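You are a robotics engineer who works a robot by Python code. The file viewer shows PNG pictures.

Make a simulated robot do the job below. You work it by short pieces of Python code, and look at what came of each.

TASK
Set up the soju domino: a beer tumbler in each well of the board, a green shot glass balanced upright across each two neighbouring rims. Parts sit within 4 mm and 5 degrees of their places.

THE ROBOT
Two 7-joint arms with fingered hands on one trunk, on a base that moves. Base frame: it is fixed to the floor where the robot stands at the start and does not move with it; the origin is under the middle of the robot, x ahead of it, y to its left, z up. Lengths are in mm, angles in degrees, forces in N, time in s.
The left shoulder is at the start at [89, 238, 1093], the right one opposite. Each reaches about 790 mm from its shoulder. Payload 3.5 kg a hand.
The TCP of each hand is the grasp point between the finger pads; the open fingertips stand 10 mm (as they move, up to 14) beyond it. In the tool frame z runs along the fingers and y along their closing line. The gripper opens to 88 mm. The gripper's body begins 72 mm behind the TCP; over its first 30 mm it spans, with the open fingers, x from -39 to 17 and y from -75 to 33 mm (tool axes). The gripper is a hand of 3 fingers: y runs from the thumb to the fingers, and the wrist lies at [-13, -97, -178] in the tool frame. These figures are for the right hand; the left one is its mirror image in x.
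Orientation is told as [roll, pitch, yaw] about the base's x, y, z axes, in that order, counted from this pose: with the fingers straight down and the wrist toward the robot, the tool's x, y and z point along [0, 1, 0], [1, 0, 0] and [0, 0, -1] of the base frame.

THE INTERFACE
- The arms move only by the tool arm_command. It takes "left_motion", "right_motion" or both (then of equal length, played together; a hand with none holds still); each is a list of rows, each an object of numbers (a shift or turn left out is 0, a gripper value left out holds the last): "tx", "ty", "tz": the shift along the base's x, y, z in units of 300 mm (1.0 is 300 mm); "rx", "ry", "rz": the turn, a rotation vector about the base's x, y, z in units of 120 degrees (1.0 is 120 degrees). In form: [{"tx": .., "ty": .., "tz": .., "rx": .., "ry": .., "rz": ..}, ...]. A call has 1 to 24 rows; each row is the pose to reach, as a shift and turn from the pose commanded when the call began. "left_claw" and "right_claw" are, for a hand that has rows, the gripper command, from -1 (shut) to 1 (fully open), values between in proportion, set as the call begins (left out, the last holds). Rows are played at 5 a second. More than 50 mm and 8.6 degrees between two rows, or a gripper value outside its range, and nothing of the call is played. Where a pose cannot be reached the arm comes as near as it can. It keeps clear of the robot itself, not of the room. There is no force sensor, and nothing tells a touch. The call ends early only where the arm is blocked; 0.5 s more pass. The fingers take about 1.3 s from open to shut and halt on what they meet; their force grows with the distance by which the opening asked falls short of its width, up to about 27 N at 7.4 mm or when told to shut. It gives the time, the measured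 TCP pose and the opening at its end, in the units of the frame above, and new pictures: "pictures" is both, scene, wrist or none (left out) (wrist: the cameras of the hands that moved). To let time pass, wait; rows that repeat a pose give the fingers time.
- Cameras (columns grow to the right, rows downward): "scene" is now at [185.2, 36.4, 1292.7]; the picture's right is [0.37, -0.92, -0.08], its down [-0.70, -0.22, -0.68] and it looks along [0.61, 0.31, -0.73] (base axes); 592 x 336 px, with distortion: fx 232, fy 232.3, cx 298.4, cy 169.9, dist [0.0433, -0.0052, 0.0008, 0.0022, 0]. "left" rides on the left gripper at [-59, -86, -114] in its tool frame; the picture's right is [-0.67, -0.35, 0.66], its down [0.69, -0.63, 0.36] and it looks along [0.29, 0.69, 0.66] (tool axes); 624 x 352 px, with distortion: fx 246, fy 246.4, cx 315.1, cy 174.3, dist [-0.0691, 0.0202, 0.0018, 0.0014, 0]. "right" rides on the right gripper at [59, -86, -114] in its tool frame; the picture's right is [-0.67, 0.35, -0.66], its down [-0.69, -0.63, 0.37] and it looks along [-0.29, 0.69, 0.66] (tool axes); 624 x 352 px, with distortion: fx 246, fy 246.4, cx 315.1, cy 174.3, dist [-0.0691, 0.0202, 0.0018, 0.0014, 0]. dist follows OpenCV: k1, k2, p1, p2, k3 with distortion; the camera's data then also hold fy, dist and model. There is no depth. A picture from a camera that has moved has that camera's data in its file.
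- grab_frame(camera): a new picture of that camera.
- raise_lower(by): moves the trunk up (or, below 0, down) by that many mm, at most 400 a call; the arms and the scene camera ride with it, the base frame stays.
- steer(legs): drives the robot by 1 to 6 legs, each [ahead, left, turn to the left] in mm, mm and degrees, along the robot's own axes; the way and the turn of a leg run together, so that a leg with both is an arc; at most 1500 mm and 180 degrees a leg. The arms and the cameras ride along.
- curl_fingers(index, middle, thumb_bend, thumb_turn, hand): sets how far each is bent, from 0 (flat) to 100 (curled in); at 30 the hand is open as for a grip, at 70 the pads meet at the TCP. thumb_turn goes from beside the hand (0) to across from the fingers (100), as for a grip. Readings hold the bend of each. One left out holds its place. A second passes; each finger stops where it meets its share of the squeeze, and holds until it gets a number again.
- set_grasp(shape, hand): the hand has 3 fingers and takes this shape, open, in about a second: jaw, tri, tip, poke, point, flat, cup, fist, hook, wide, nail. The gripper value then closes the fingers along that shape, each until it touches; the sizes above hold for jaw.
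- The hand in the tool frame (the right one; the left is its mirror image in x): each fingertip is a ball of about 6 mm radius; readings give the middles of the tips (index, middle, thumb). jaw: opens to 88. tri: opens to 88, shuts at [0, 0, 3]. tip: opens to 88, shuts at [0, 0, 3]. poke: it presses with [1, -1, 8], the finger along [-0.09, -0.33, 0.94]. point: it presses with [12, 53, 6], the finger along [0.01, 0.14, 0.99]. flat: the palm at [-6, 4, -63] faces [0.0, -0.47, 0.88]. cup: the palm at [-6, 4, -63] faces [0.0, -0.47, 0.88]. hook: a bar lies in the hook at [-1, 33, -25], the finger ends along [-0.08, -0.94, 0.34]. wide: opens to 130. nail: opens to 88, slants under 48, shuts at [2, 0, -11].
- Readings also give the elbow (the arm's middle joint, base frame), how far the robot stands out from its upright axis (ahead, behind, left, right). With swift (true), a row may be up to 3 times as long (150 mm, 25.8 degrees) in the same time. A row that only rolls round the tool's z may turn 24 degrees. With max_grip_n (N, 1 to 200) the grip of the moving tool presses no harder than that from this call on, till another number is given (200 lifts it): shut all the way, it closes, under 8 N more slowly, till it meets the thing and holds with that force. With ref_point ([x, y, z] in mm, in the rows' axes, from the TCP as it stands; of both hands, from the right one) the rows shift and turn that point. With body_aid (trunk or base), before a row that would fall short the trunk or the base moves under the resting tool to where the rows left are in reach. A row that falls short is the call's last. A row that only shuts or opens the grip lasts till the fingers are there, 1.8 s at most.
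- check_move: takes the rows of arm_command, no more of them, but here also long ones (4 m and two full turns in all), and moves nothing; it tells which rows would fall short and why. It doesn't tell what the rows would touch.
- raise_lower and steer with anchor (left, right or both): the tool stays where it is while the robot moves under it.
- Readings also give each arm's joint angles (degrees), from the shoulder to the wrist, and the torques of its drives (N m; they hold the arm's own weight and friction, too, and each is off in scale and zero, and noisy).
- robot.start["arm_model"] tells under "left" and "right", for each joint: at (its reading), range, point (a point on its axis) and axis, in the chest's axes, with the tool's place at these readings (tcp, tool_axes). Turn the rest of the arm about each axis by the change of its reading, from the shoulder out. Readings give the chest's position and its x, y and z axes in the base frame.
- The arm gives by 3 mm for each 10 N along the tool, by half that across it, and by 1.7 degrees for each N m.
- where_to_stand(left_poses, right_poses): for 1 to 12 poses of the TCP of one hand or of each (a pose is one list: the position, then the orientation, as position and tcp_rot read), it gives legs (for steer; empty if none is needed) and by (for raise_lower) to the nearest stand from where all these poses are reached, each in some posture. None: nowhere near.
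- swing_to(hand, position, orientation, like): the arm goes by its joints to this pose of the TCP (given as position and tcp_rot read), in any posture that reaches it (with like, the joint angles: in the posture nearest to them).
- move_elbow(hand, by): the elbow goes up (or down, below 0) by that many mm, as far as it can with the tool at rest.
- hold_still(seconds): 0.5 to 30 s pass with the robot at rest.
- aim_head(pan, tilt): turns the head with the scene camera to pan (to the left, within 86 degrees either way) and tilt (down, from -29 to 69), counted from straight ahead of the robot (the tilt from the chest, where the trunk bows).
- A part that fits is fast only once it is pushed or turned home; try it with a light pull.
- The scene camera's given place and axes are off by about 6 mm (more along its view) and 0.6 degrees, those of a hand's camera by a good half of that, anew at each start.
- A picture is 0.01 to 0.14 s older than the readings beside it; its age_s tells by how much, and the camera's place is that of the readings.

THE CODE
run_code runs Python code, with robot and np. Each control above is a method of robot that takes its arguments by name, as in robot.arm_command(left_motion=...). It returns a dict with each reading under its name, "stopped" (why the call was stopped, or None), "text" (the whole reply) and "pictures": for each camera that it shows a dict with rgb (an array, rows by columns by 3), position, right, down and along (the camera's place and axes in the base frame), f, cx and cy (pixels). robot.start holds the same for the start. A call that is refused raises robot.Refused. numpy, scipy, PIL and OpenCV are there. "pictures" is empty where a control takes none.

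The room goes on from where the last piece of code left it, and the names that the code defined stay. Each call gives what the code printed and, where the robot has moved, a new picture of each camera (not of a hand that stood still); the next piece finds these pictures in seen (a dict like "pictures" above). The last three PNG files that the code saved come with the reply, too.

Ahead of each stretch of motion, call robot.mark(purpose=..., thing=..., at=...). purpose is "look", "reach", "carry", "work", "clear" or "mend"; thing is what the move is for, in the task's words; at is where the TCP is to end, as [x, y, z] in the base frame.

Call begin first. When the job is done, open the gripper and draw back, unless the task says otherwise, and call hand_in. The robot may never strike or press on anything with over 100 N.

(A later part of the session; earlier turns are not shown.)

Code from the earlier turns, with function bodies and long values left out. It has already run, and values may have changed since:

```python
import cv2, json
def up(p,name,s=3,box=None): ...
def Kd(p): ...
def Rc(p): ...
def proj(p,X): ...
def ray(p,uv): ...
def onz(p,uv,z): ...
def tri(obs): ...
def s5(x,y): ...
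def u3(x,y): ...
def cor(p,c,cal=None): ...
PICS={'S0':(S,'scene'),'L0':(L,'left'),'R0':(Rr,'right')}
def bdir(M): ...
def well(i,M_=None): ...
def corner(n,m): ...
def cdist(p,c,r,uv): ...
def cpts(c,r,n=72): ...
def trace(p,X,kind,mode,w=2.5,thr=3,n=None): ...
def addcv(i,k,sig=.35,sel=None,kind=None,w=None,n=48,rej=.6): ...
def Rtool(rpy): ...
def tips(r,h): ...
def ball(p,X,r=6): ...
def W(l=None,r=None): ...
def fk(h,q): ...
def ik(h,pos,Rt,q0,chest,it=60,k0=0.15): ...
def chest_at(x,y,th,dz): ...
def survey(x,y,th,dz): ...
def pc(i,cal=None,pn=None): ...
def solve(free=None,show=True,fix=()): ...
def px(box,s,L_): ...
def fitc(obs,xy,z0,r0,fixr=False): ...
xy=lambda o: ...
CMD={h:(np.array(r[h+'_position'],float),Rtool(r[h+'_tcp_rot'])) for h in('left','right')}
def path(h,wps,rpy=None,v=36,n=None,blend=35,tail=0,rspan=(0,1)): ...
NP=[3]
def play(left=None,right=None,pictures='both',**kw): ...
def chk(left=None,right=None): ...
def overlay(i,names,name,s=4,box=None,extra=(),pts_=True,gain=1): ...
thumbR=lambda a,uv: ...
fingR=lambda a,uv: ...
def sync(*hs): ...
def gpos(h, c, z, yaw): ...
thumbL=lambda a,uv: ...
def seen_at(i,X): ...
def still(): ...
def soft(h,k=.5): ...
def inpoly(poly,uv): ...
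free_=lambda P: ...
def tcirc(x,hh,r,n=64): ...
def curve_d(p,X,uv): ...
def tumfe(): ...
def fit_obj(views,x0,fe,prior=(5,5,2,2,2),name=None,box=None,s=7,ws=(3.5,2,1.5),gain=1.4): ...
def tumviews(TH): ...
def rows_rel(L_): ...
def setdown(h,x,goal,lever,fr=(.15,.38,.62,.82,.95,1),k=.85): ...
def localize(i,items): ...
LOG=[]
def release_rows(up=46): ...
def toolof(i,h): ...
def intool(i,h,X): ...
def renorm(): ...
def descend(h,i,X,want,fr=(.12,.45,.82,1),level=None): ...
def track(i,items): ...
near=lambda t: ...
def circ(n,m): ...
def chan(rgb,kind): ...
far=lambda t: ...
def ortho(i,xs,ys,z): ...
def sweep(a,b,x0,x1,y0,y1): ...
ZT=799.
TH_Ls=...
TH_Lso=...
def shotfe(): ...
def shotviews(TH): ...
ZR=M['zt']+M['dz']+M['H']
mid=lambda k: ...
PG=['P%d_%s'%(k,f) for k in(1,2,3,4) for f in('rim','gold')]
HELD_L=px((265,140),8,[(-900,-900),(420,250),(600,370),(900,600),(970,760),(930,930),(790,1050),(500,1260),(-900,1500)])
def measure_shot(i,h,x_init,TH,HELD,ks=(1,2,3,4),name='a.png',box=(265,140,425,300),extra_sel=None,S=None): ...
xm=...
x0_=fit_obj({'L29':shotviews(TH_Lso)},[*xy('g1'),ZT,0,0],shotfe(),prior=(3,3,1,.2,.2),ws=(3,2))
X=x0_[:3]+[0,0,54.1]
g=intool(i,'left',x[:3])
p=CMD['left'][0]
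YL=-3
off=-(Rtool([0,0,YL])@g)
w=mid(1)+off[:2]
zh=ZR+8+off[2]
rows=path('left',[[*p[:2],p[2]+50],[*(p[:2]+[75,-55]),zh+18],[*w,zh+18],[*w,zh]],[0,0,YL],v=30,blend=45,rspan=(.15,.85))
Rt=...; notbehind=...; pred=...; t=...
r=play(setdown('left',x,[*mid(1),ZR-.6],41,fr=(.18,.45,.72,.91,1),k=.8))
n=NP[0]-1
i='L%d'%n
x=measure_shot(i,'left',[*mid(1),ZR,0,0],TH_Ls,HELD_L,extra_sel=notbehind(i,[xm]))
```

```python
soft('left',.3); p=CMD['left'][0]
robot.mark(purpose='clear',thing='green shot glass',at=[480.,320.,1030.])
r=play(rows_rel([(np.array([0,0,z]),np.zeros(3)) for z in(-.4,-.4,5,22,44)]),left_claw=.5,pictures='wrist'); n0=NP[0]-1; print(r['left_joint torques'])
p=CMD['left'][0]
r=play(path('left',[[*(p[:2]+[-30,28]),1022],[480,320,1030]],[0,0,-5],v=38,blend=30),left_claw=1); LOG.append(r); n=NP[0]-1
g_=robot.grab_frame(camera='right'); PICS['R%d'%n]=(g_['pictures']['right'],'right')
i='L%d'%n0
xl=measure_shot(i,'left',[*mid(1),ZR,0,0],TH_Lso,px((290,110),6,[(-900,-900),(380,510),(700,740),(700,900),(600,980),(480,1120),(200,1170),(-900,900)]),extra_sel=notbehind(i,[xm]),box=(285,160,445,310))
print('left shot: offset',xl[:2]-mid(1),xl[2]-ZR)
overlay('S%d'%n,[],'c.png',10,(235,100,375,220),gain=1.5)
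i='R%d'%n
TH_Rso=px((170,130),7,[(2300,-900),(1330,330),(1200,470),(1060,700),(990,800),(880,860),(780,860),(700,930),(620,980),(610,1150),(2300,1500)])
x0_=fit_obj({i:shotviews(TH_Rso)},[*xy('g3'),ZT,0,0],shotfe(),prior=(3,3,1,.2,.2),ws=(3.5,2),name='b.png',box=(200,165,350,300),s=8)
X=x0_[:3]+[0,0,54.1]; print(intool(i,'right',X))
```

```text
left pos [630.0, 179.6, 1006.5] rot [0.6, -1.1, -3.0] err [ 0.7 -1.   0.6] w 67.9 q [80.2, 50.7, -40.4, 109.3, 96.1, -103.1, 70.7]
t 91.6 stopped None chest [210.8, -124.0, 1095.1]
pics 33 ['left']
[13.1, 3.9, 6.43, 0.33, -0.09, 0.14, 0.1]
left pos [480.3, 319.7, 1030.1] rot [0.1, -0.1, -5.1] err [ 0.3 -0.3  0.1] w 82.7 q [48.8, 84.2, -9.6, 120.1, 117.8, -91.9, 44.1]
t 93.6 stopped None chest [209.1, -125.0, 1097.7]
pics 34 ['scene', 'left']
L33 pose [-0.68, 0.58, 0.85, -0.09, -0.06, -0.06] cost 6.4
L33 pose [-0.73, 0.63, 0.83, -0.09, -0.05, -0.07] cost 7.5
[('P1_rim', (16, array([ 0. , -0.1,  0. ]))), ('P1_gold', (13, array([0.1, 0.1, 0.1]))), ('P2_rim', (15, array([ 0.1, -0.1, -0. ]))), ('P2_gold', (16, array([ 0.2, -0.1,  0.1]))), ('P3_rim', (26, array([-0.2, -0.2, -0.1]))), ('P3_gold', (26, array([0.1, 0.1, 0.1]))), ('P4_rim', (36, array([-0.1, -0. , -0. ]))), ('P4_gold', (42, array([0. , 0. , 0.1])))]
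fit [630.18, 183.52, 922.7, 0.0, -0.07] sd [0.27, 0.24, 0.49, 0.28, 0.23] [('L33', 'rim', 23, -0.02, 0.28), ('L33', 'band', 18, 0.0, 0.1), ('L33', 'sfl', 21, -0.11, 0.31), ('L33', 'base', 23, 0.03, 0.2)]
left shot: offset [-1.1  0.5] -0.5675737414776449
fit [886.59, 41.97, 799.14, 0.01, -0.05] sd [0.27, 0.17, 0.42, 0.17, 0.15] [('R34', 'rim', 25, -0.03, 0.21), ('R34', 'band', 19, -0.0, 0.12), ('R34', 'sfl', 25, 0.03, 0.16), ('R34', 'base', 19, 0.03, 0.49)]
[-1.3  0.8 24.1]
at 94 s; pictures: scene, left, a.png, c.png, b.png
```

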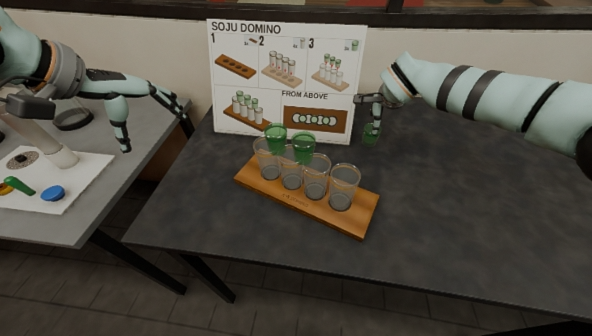

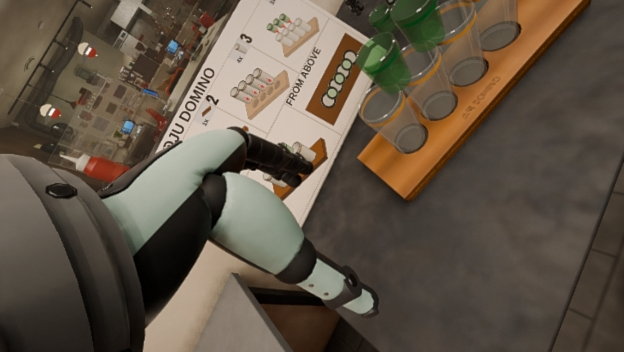

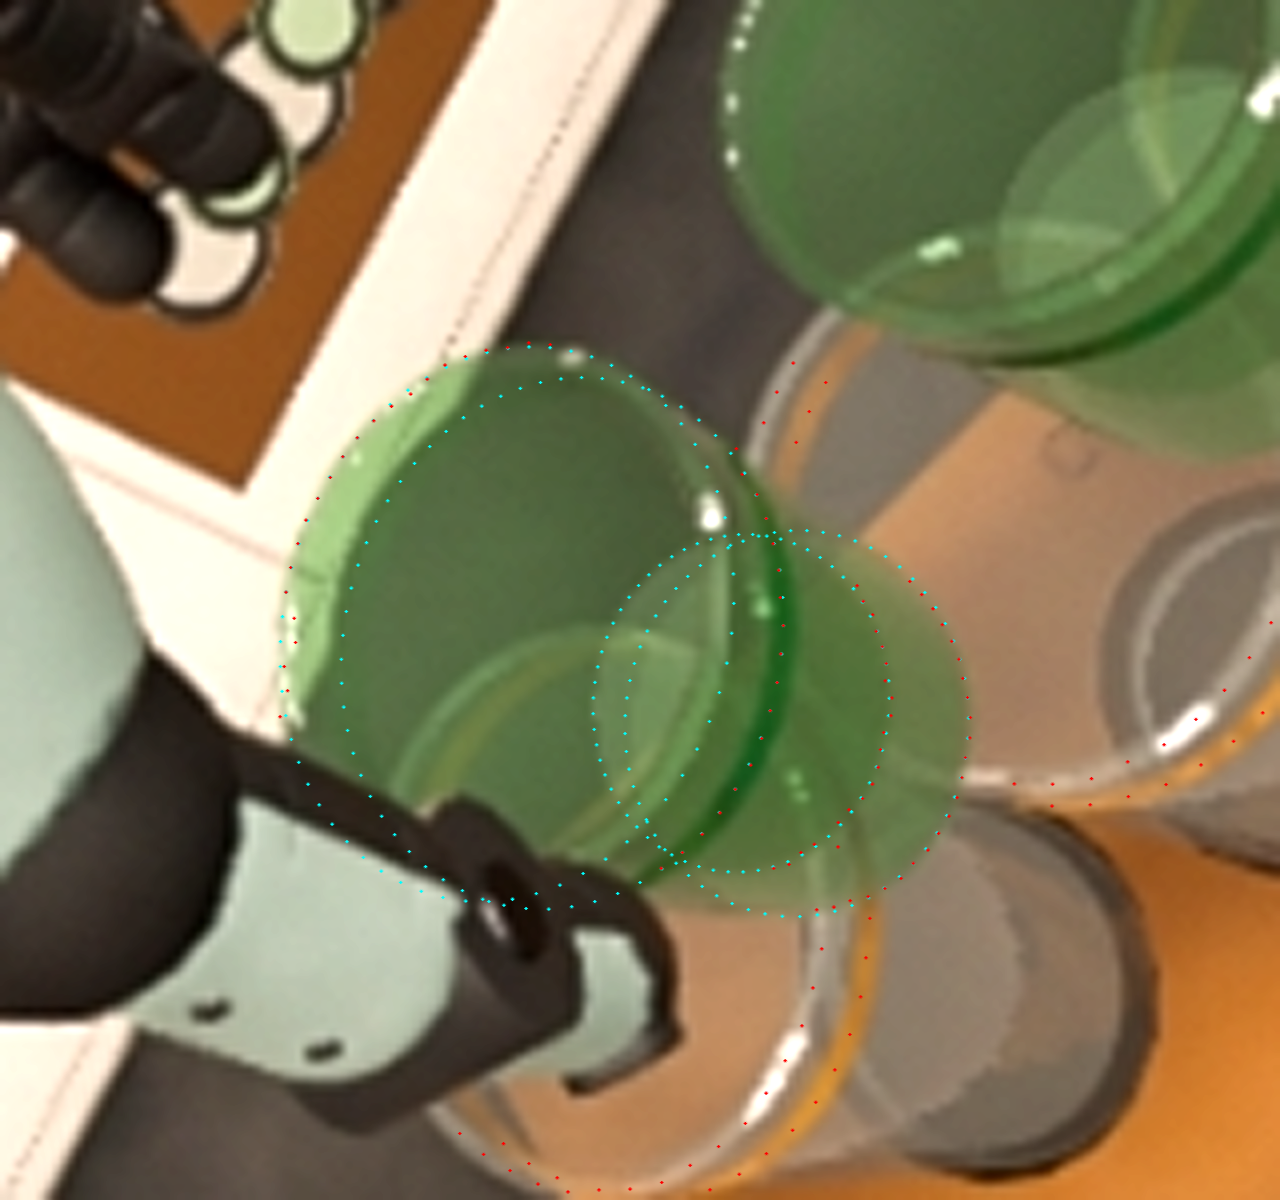

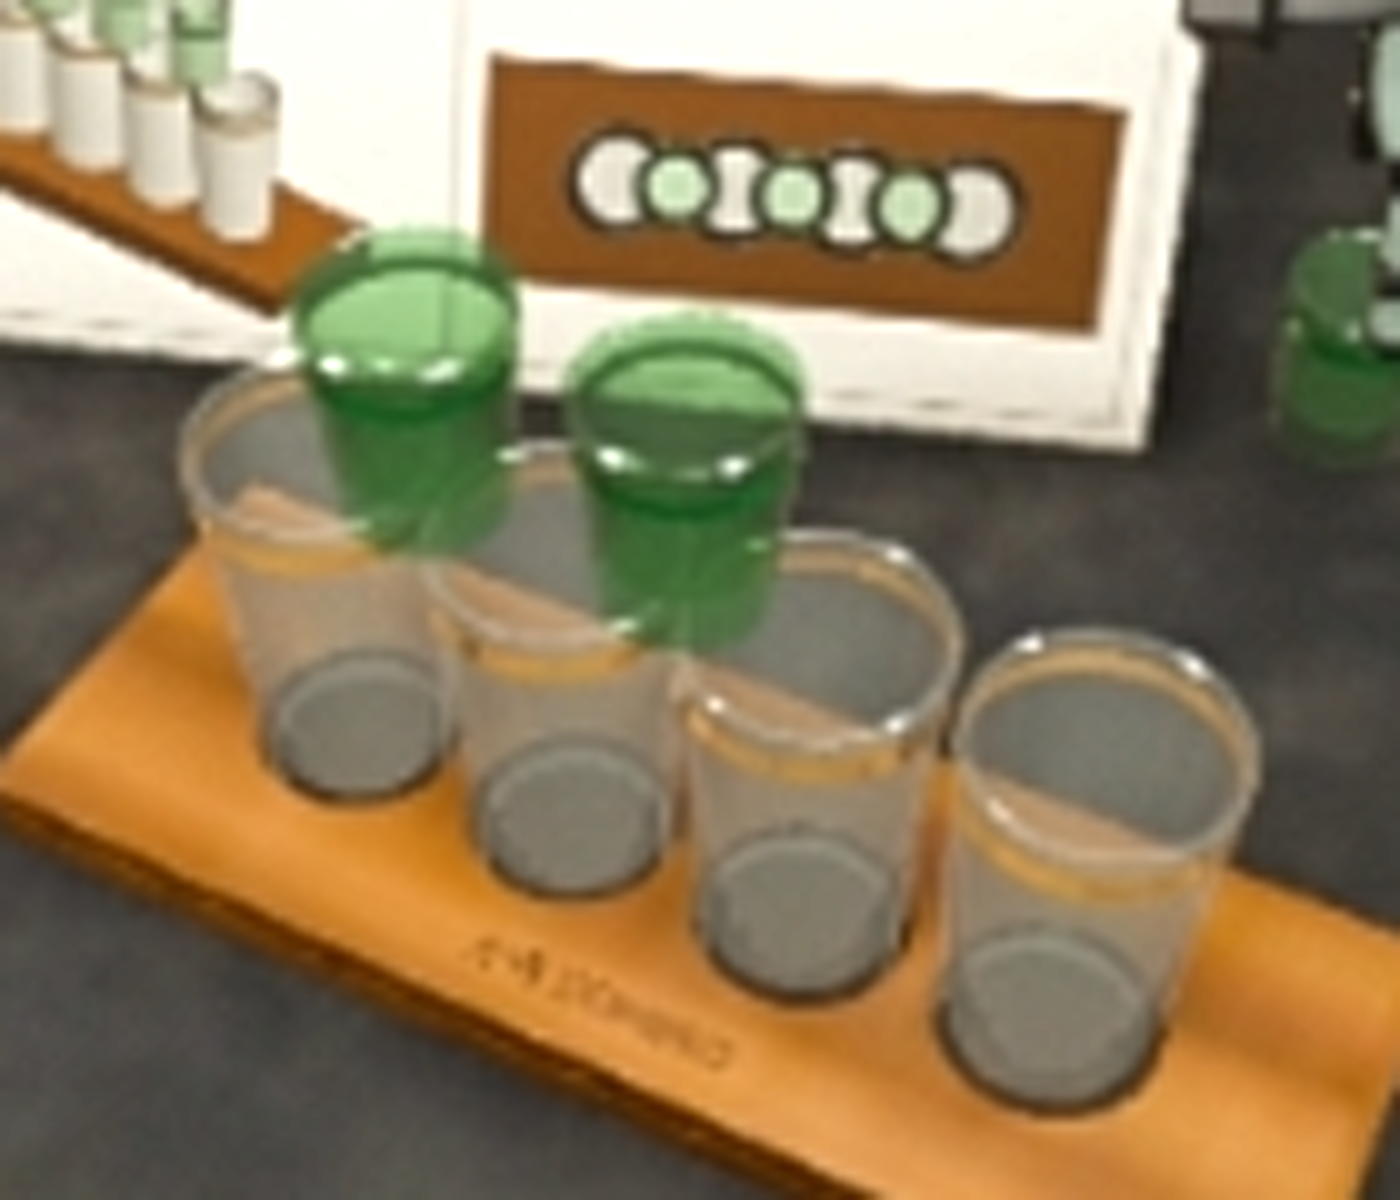

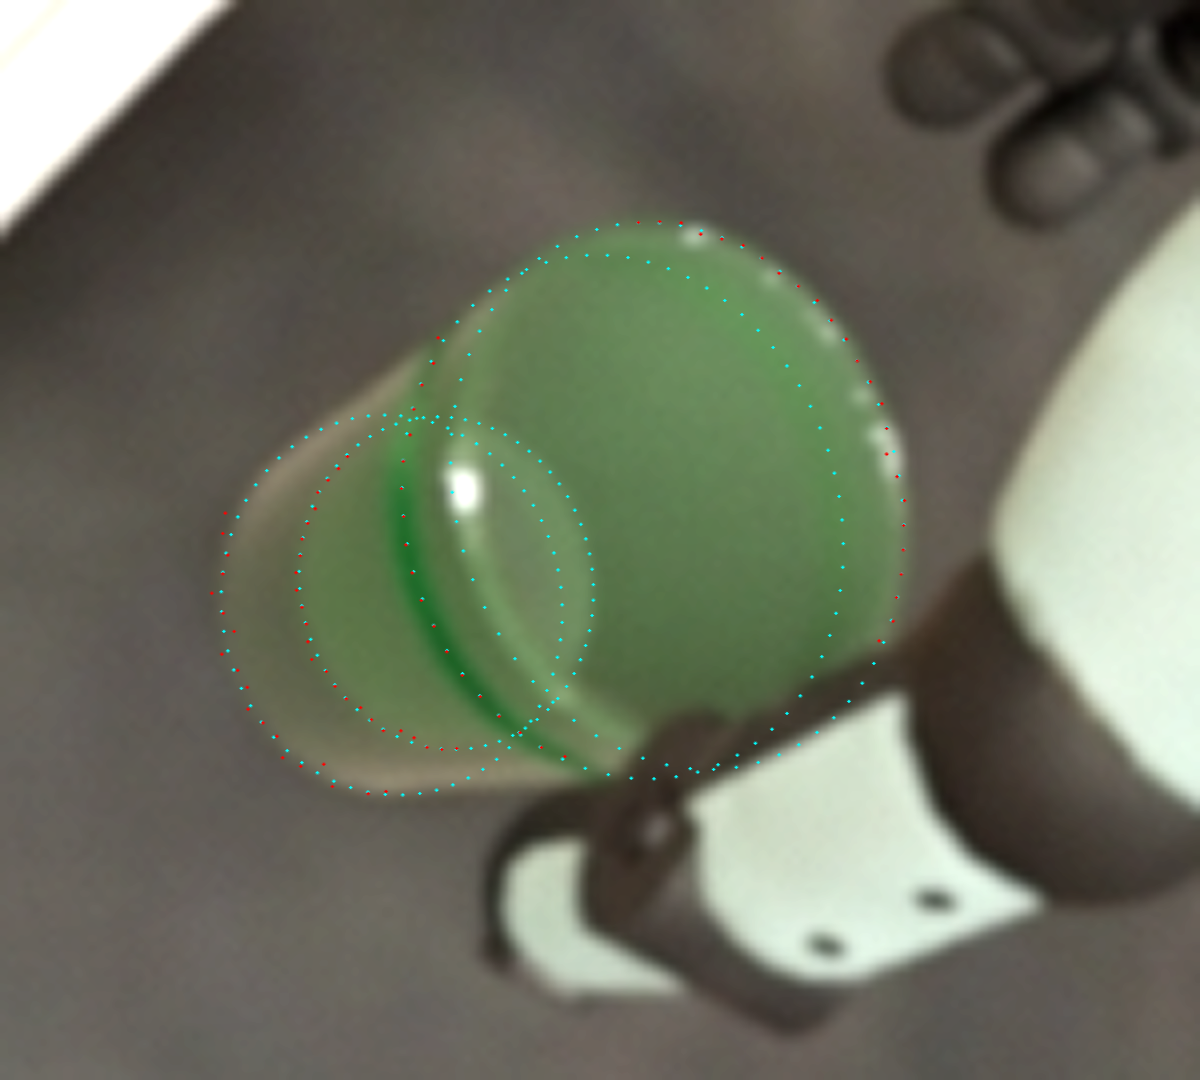

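```python
soft('right')
robot.mark(purpose='reach',thing='green shot glass',at=gpos('right',xy('g3'),840,21).tolist())
r=play(right=descend('right',i,X,[-1.6,-.3,-13]),pictures='none')
r=play(right=still(),right_claw=-1,max_grip_n=9,pictures='wrist'); LOG.append(r); n=NP[0]-1; i='R%d'%n
print(r['right_fingertips'],r['right_bend'])
TH_Rs=px((170,130),7,[(2300,-900),(1330,330),(1210,480),(1070,730),(1010,770),(860,790),(750,810),(690,880),(680,1000),(900,1120),(2300,1500)])
t,Rt=toolof(i,'right'); pred=t+Rt@np.array([-1.7,-.5,41.1])
x=fit_obj({i:shotviews(TH_Rs)},[*pred,0,0],shotfe(),prior=(3,3,.8,2,2),name='b.png',box=(215,140,375,300),s=8,ws=(4,2.5,2),gain=1.3)
g=intool(i,'right',x[:3]); print(g)
```

```text
shift [  0.9   0.6 -37.1] turn [0. 0. 0.]
right pos [887.2, 44.1, 841.2] rot [-0.1, 0.1, 20.8] err [ 2.1 -0.1  1.2] w 68.4 q [93.5, 38.6, -86.7, 60.5, -133.3, 61.9, -136.0]
t 94.8 stopped None chest [209.2, -125.1, 1097.7]
right pos [887.1, 43.6, 841.5] rot [-0.1, 0.1, 20.8] err [ 2.  -0.6  1.5] w 38.2 q [93.5, 38.8, -86.7, 60.8, -133.4, 61.9, -135.8]
t 96.6 stopped None chest [209.3, -125.0, 1097.7]
pics 35 ['right']
[[5.2, 25.7, 2.9], [-8.8, 24.7, 3.1], [0.2, -26.1, 1.8]] [53.0, 53.0, 52.0, 100.0]
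fit [885.1, 42.15, 799.87, 0.2, -0.12] sd [0.3, 0.21, 0.48, 0.3, 0.22] [('R35', 'rim', 14, 0.06, 0.45), ('R35', 'band', 14, 0.01, 0.1), ('R35', 'sfl', 19, 0.3, 0.4), ('R35', 'base', 21, -0.1, 0.2)]
[-1.2 -0.4 41.4]
at 97 s; pictures: scene, right, b.png
```

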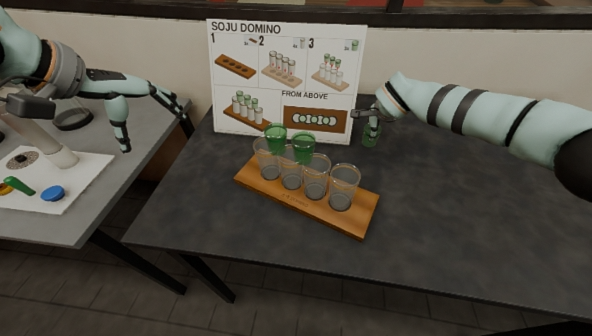

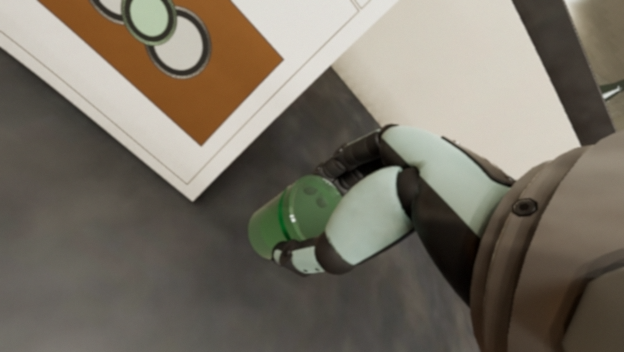

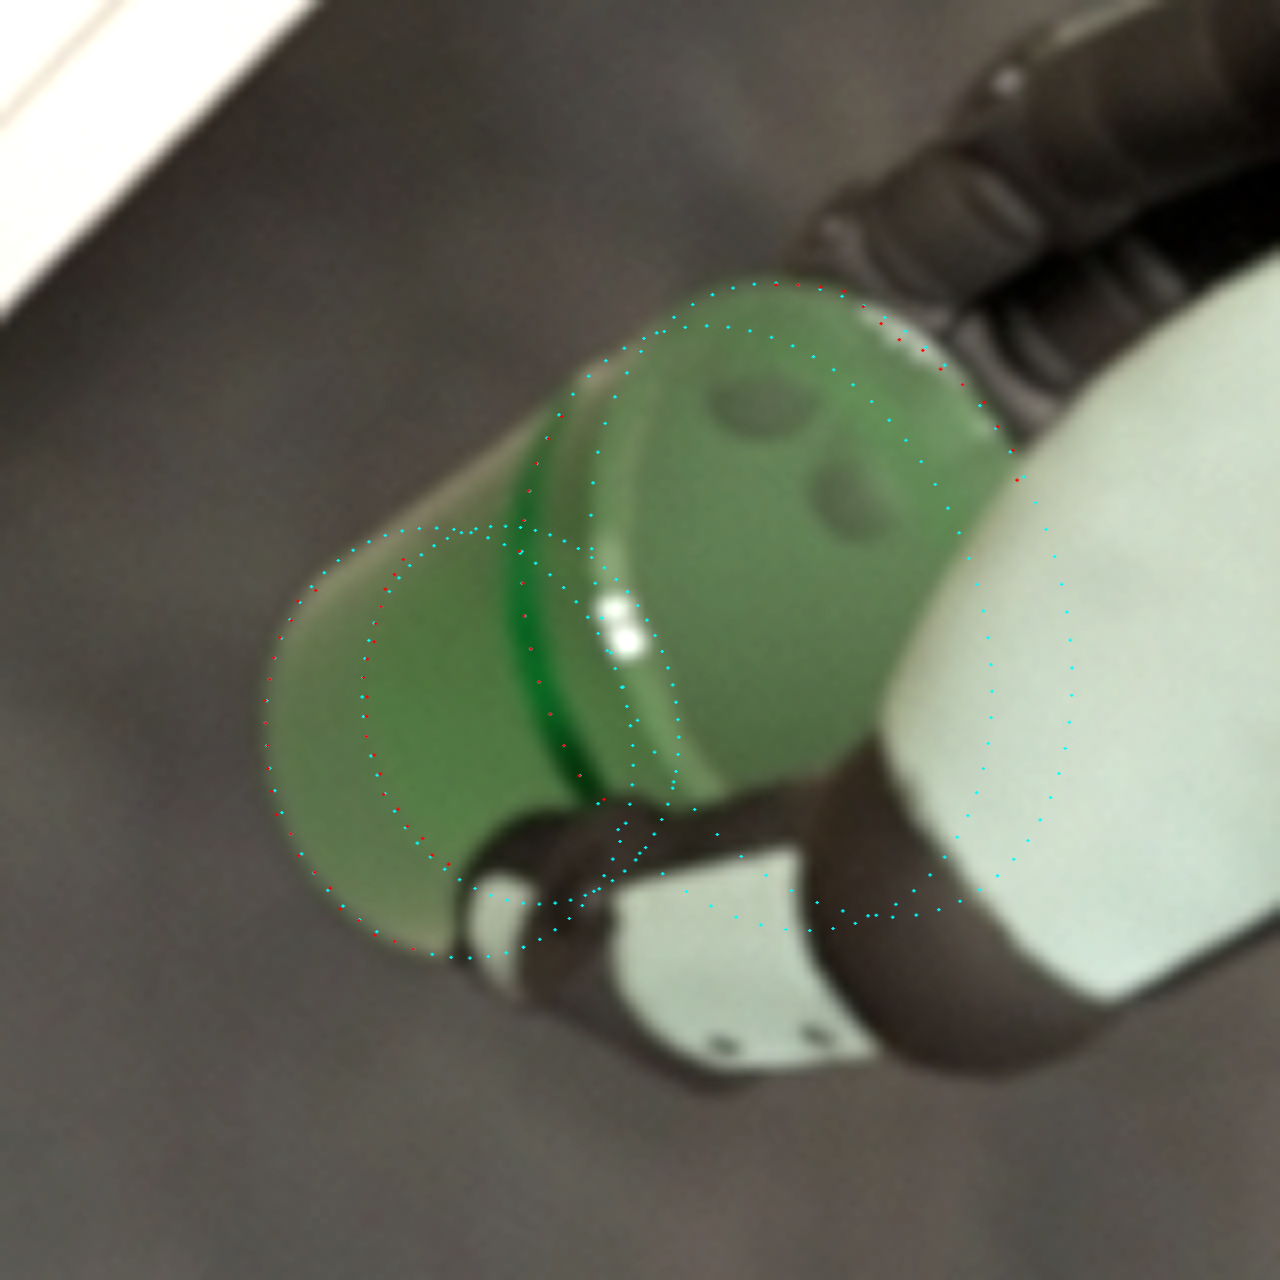

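```python
soft('right'); p=CMD['right'][0]; YR=13
off=-(Rtool([0,0,YR])@g); w=mid(3)+off[:2]; zh=ZR+9+off[2]
rows=path('right',[[*p[:2],p[2]+50],[*(p[:2]+[-75,-8]),zh+18],[*w,zh+18],[*w,zh]],[0,0,YR],v=30,blend=45,rspan=(.25,.85))
print(len(rows),w,zh)
if chk(right=rows).startswith('every'):
    robot.mark(purpose='carry',thing='green shot glass',at=[*w.tolist(),float(zh-9)])
    r=play(right=rows); LOG.append(r); n=NP[0]-1; i='R%d'%n
    print(r['right_fingertips'],r['right_joint torques'])
    HELD_R=px((215,140),8,[(2300,-900),(780,240),(560,350),(290,560),(225,720),(280,900),(430,1000),(700,1130),(1050,1120),(2300,1500)])
    t,Rt=toolof(i,'right'); pred=t+Rt@g; print('pred',pred)
    x=measure_shot(i,'right',[*pred,.2,-.1],TH_Rs,HELD_R,extra_sel=notbehind(i,[xm,xl]),box=(215,140,375,300))
    print('offset',x[:2]-mid(3),'above rims',x[2]-ZR,intool(i,'right',x[:3]))
    overlay(i,PG,'b.png',5,(60,10,380,340),gain=1.2,extra=[tcirc(u,*v) for u in(xm,xl) for v in((54.1,24),(0,19.9))])
    overlay('S%d'%n,[],'c.png',10,(235,100,385,220),gain=1.5,extra=[tcirc(x,0,19.9)])
```

```text
16 [637.7  59.1] 973.6389707193464
every row is in reach
right fingertips at the last pose, as now bent (base frame): [[660.0, 70.0, 971.0], [663.0, 56.0, 971.0], [610.0, 53.0, 972.0]]
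right pos [636.5, 58.5, 974.3] rot [-0.2, 0.1, 13.2] err [-1.2 -0.6  0.7] w 37.3 q [119.2, 43.2, -89.7, 111.7, -140.2, 102.7, -103.1]
t 100.1 stopped None chest [209.1, -124.7, 1095.7]
pics 36 ['scene', 'right']
[[5.3, 24.2, 3.9], [-8.8, 23.7, 3.7], [0.7, -27.4, 2.8]] [11.82, 3.34, 6.64, -2.05, -0.38, 0.03, -0.02]
pred [637.1  55.  933.6]
R36 pose [-1.14, -0.74, -0.02, 0.05, -0.06, 0.01] cost 8.9
R36 pose [-1.13, -0.79, -0.06, 0.04, -0.06, -0.0] cost 8.0
[('P1_rim', (19, array([-0.5,  0.4, -0.4]))), ('P1_gold', (21, array([ 0.2, -0.2,  0.2]))), ('P2_rim', (14, array([ 0. , -0. , -0.1]))), ('P2_gold', (18, array([ 0.1, -0.1,  0.1]))), ('P3_rim', (19, array([-0.1, -0.1, -0.1]))), ('P3_gold', (20, array([0.1, 0. , 0.1]))), ('P4_rim', (20, array([-0.4, -0.2, -0.3]))), ('P4_gold', (19, array([0.1, 0.1, 0.2])))]
fit [636.23, 56.46, 933.26, -0.21, -0.04] sd [0.29, 0.21, 0.4, 0.27, 0.21] [('R36', 'rim', 14, -0.0, 0.35), ('R36', 'band', 14, 0.01, 0.09), ('R36', 'sfl', 18, -0.03, 0.37), ('R36', 'base', 22, 0.0, 0.24)]
offset [-1.3 -1.4] above rims 9.991420298385037 [-1.1 -1.  41.2]
at 100 s; pictures: scene, right, a.png, b.png, c.png
```

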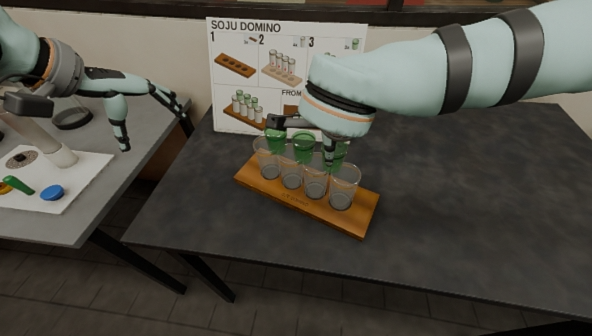

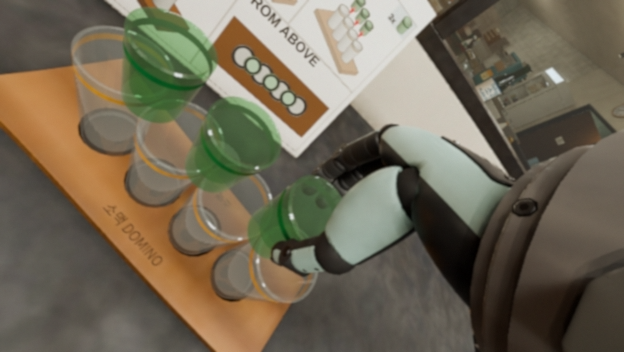

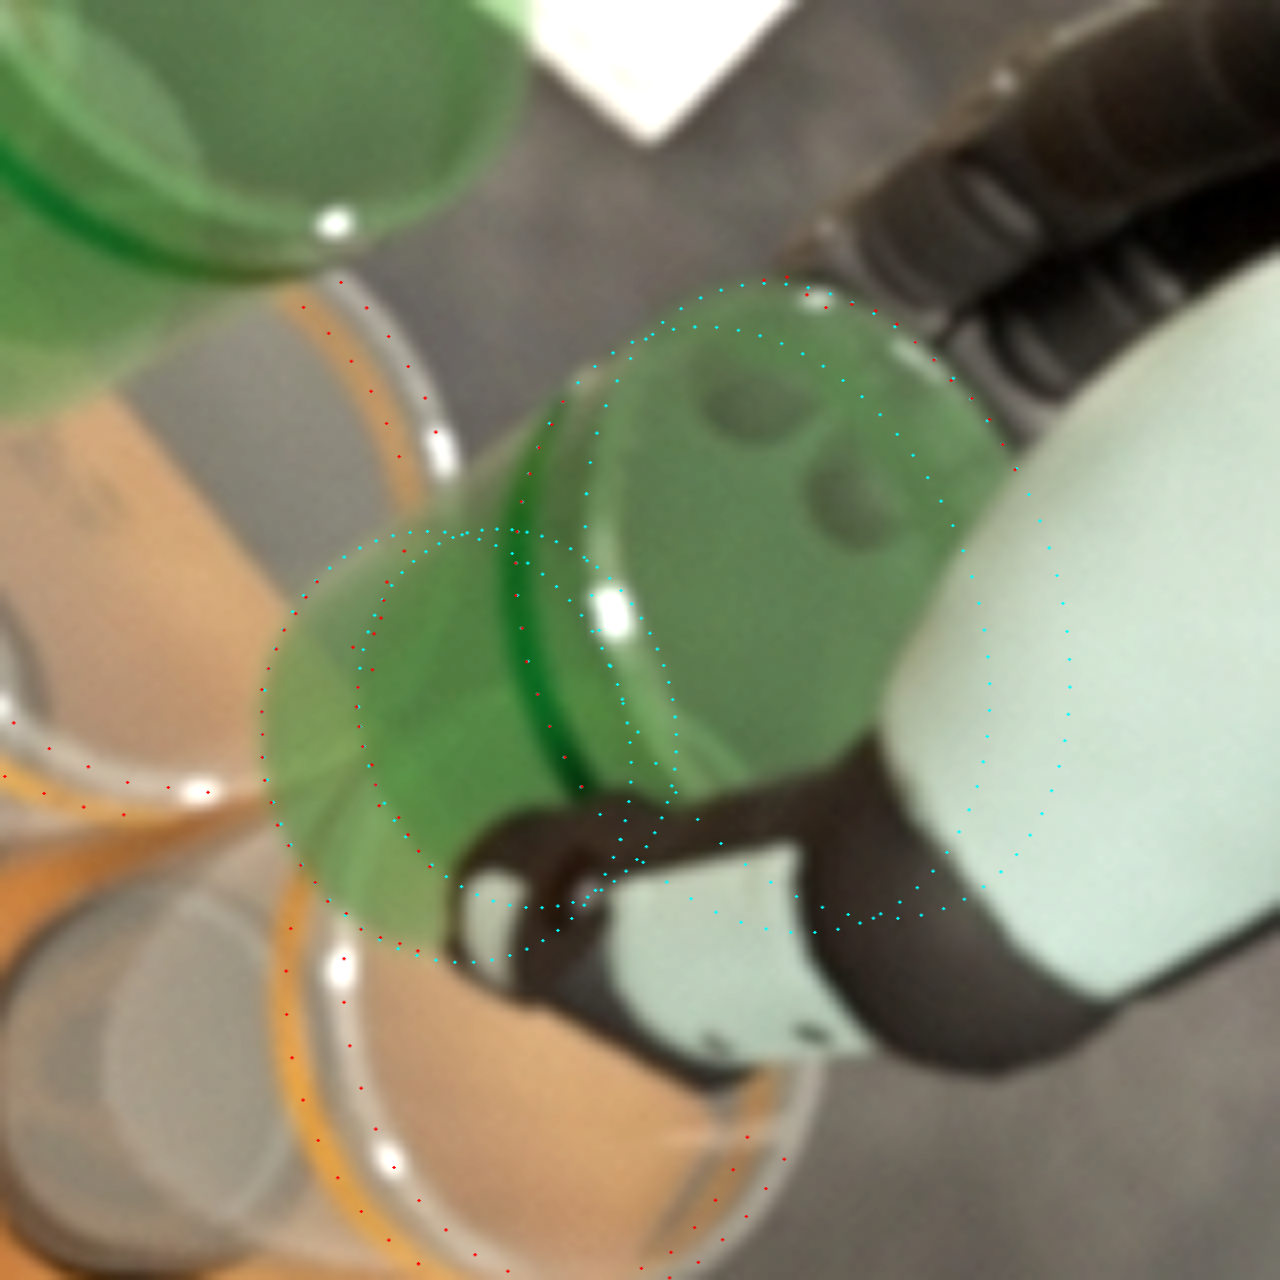

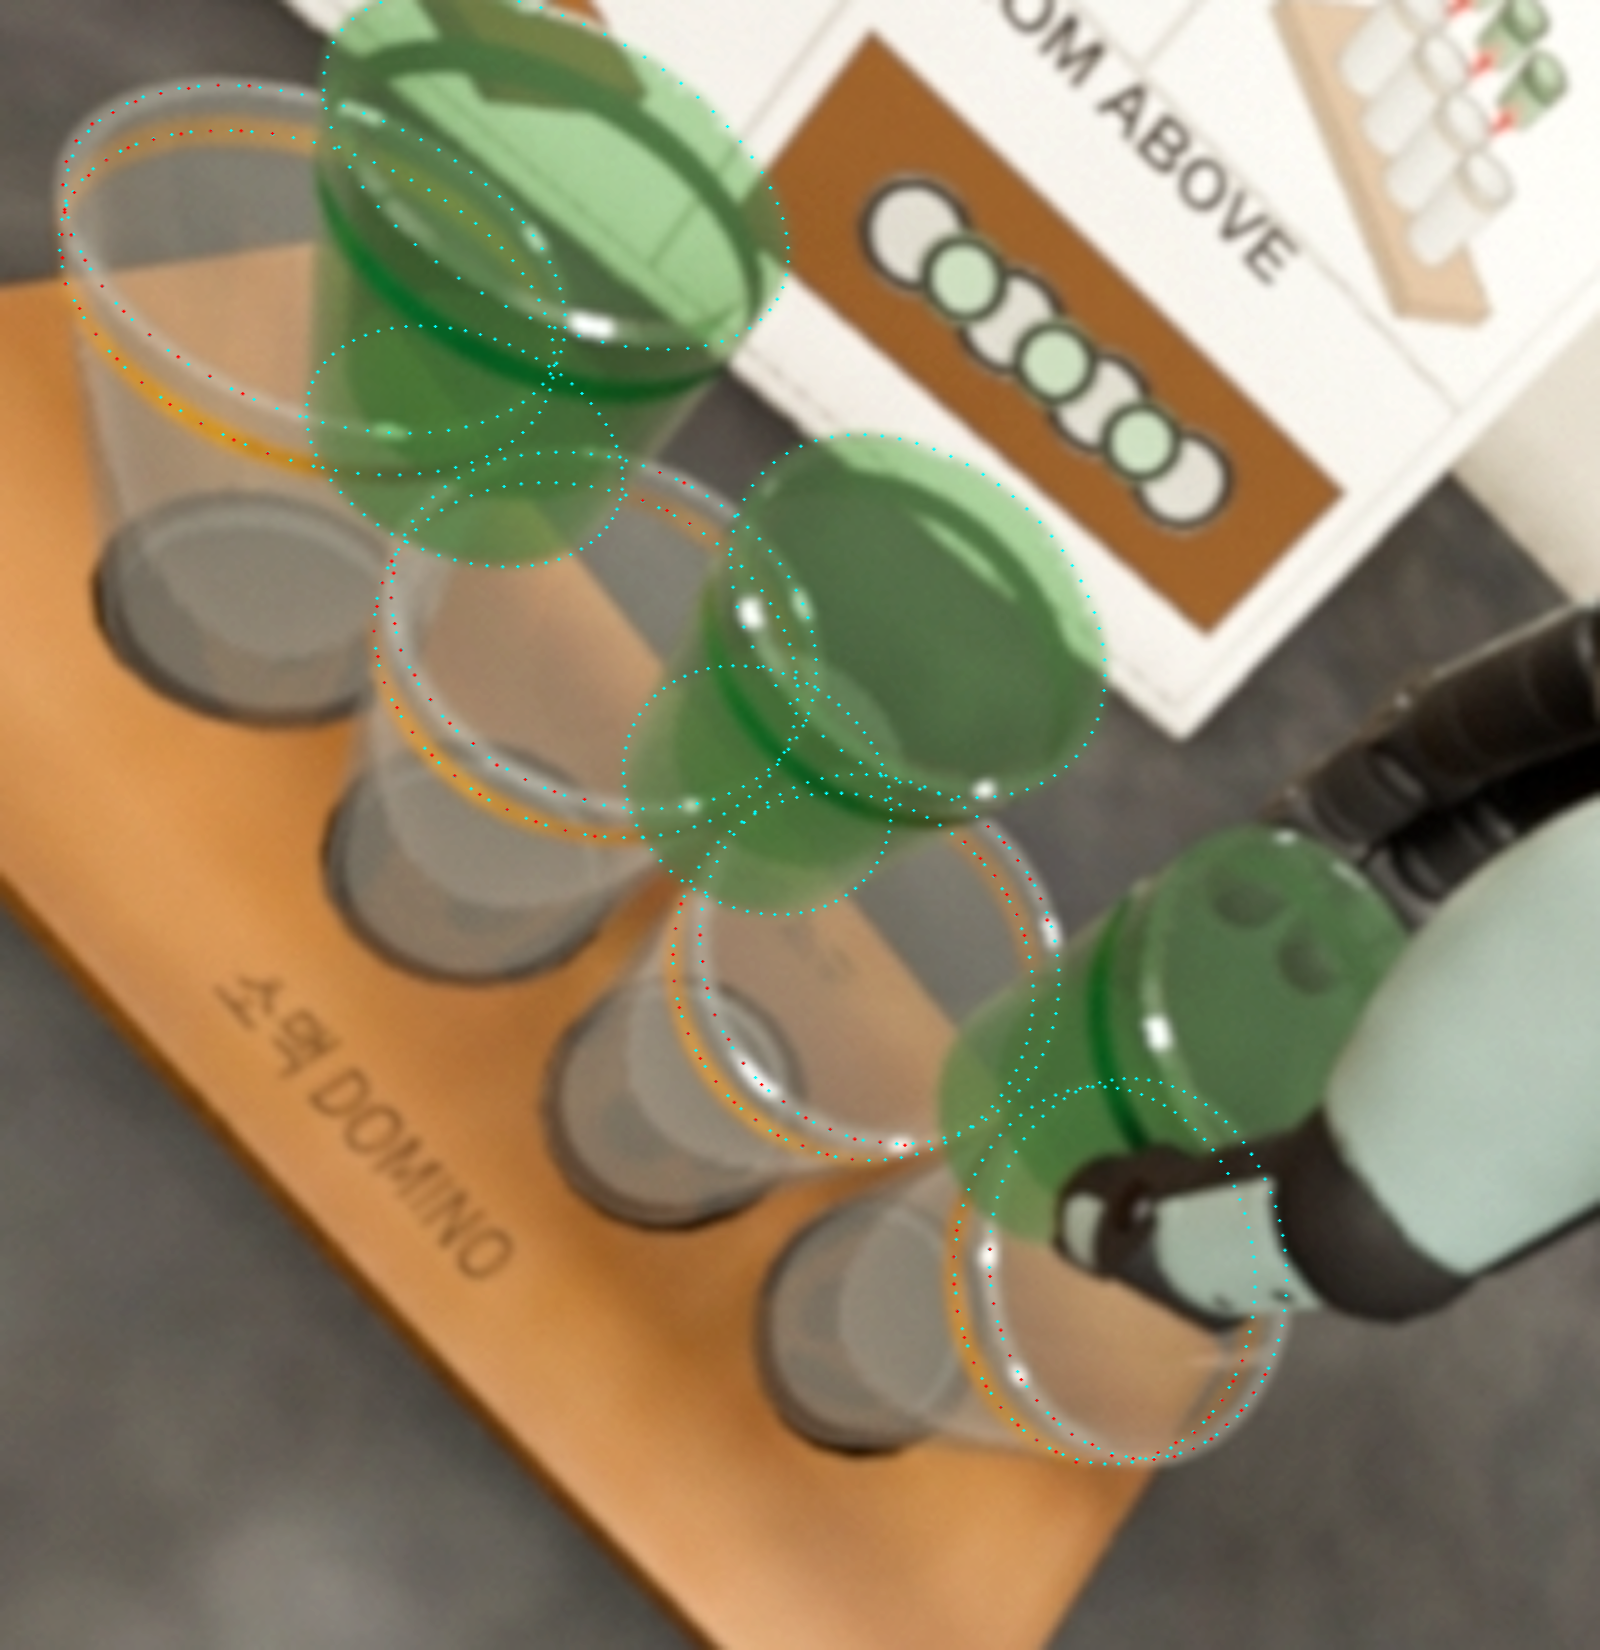

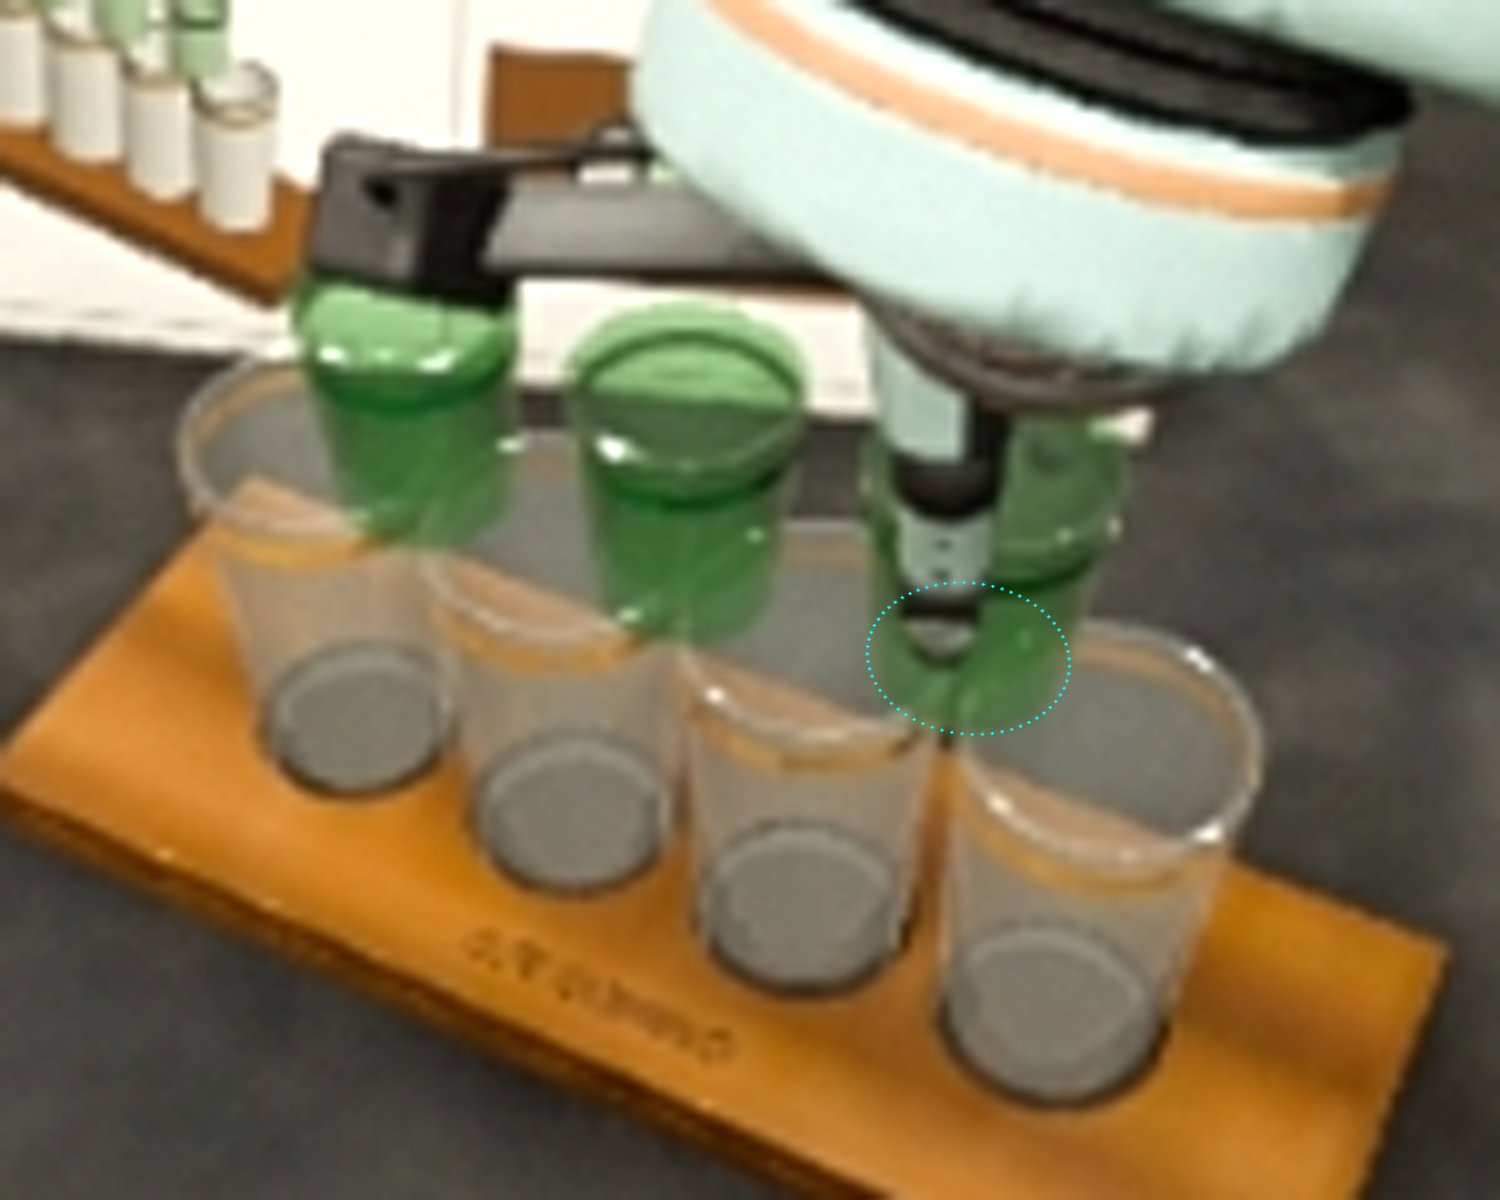

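```python
r=play(right=setdown('right',x,[*(mid(3)+[-.2,-.6]),ZR-.8],41,fr=(.18,.45,.72,.91,1),k=.8)); LOG.append(r); n=NP[0]-1; i='R%d'%n
x=measure_shot(i,'right',[*mid(3),ZR,0,0],TH_Rs,HELD_R,extra_sel=notbehind(i,[xm,xl]),box=(215,140,375,300))
print('offset',x[:2]-mid(3),'above rims',x[2]-ZR,intool(i,'right',x[:3]),r['right_joint torques'],r['right_fingertips'])
```

```text
right pos [638.0, 59.9, 964.9] rot [-0.2, 0.1, 13.2] err [-0.8  0.1  2.1] w 36.9 q [118.1, 42.4, -90.4, 111.5, -141.2, 102.0, -102.1]
t 101.4 stopped None chest [207.6, -124.4, 1095.1]
pics 37 ['scene', 'right']
R37 pose [0.1, -0.34, 1.33, 0.05, -0.02, 0.02] cost 10.6
R37 pose [0.06, -0.4, 1.33, 0.03, -0.01, 0.02] cost 9.2
[('P1_rim', (21, array([-0.5,  0.3, -0.4]))), ('P1_gold', (23, array([ 0.4, -0.2,  0.3]))), ('P2_rim', (15, array([-0. ,  0.2,  0. ]))), ('P2_gold', (18, array([ 0.1, -0. ,  0.1]))), ('P3_rim', (17, array([ 0.,  0., -0.]))), ('P3_gold', (19, array([0.1, 0. , 0.1]))), ('P4_rim', (20, array([-0.5, -0.3, -0.4]))), ('P4_gold', (19, array([-0. ,  0.1,  0. ])))]
fit [637.02, 57.66, 923.71, -0.24, -0.49] sd [0.3, 0.22, 0.42, 0.3, 0.23] [('R37', 'rim', 13, -0.08, 0.18), ('R37', 'band', 14, 0.01, 0.09), ('R37', 'sfl', 19, 0.03, 0.3), ('R37', 'base', 21, -0.01, 0.22)]
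offset [-0.5 -0.2] above rims 0.4401409986970748 [-1.7 -0.6 40.7] [11.44, 2.61, 5.36, -1.43, -0.06, 0.17, 0.02] [[5.3, 24.2, 3.9], [-9.2, 24.7, 4.6], [-0.5, -26.7, 1.9]]
at 101 s; pictures: scene, right, a.png
```

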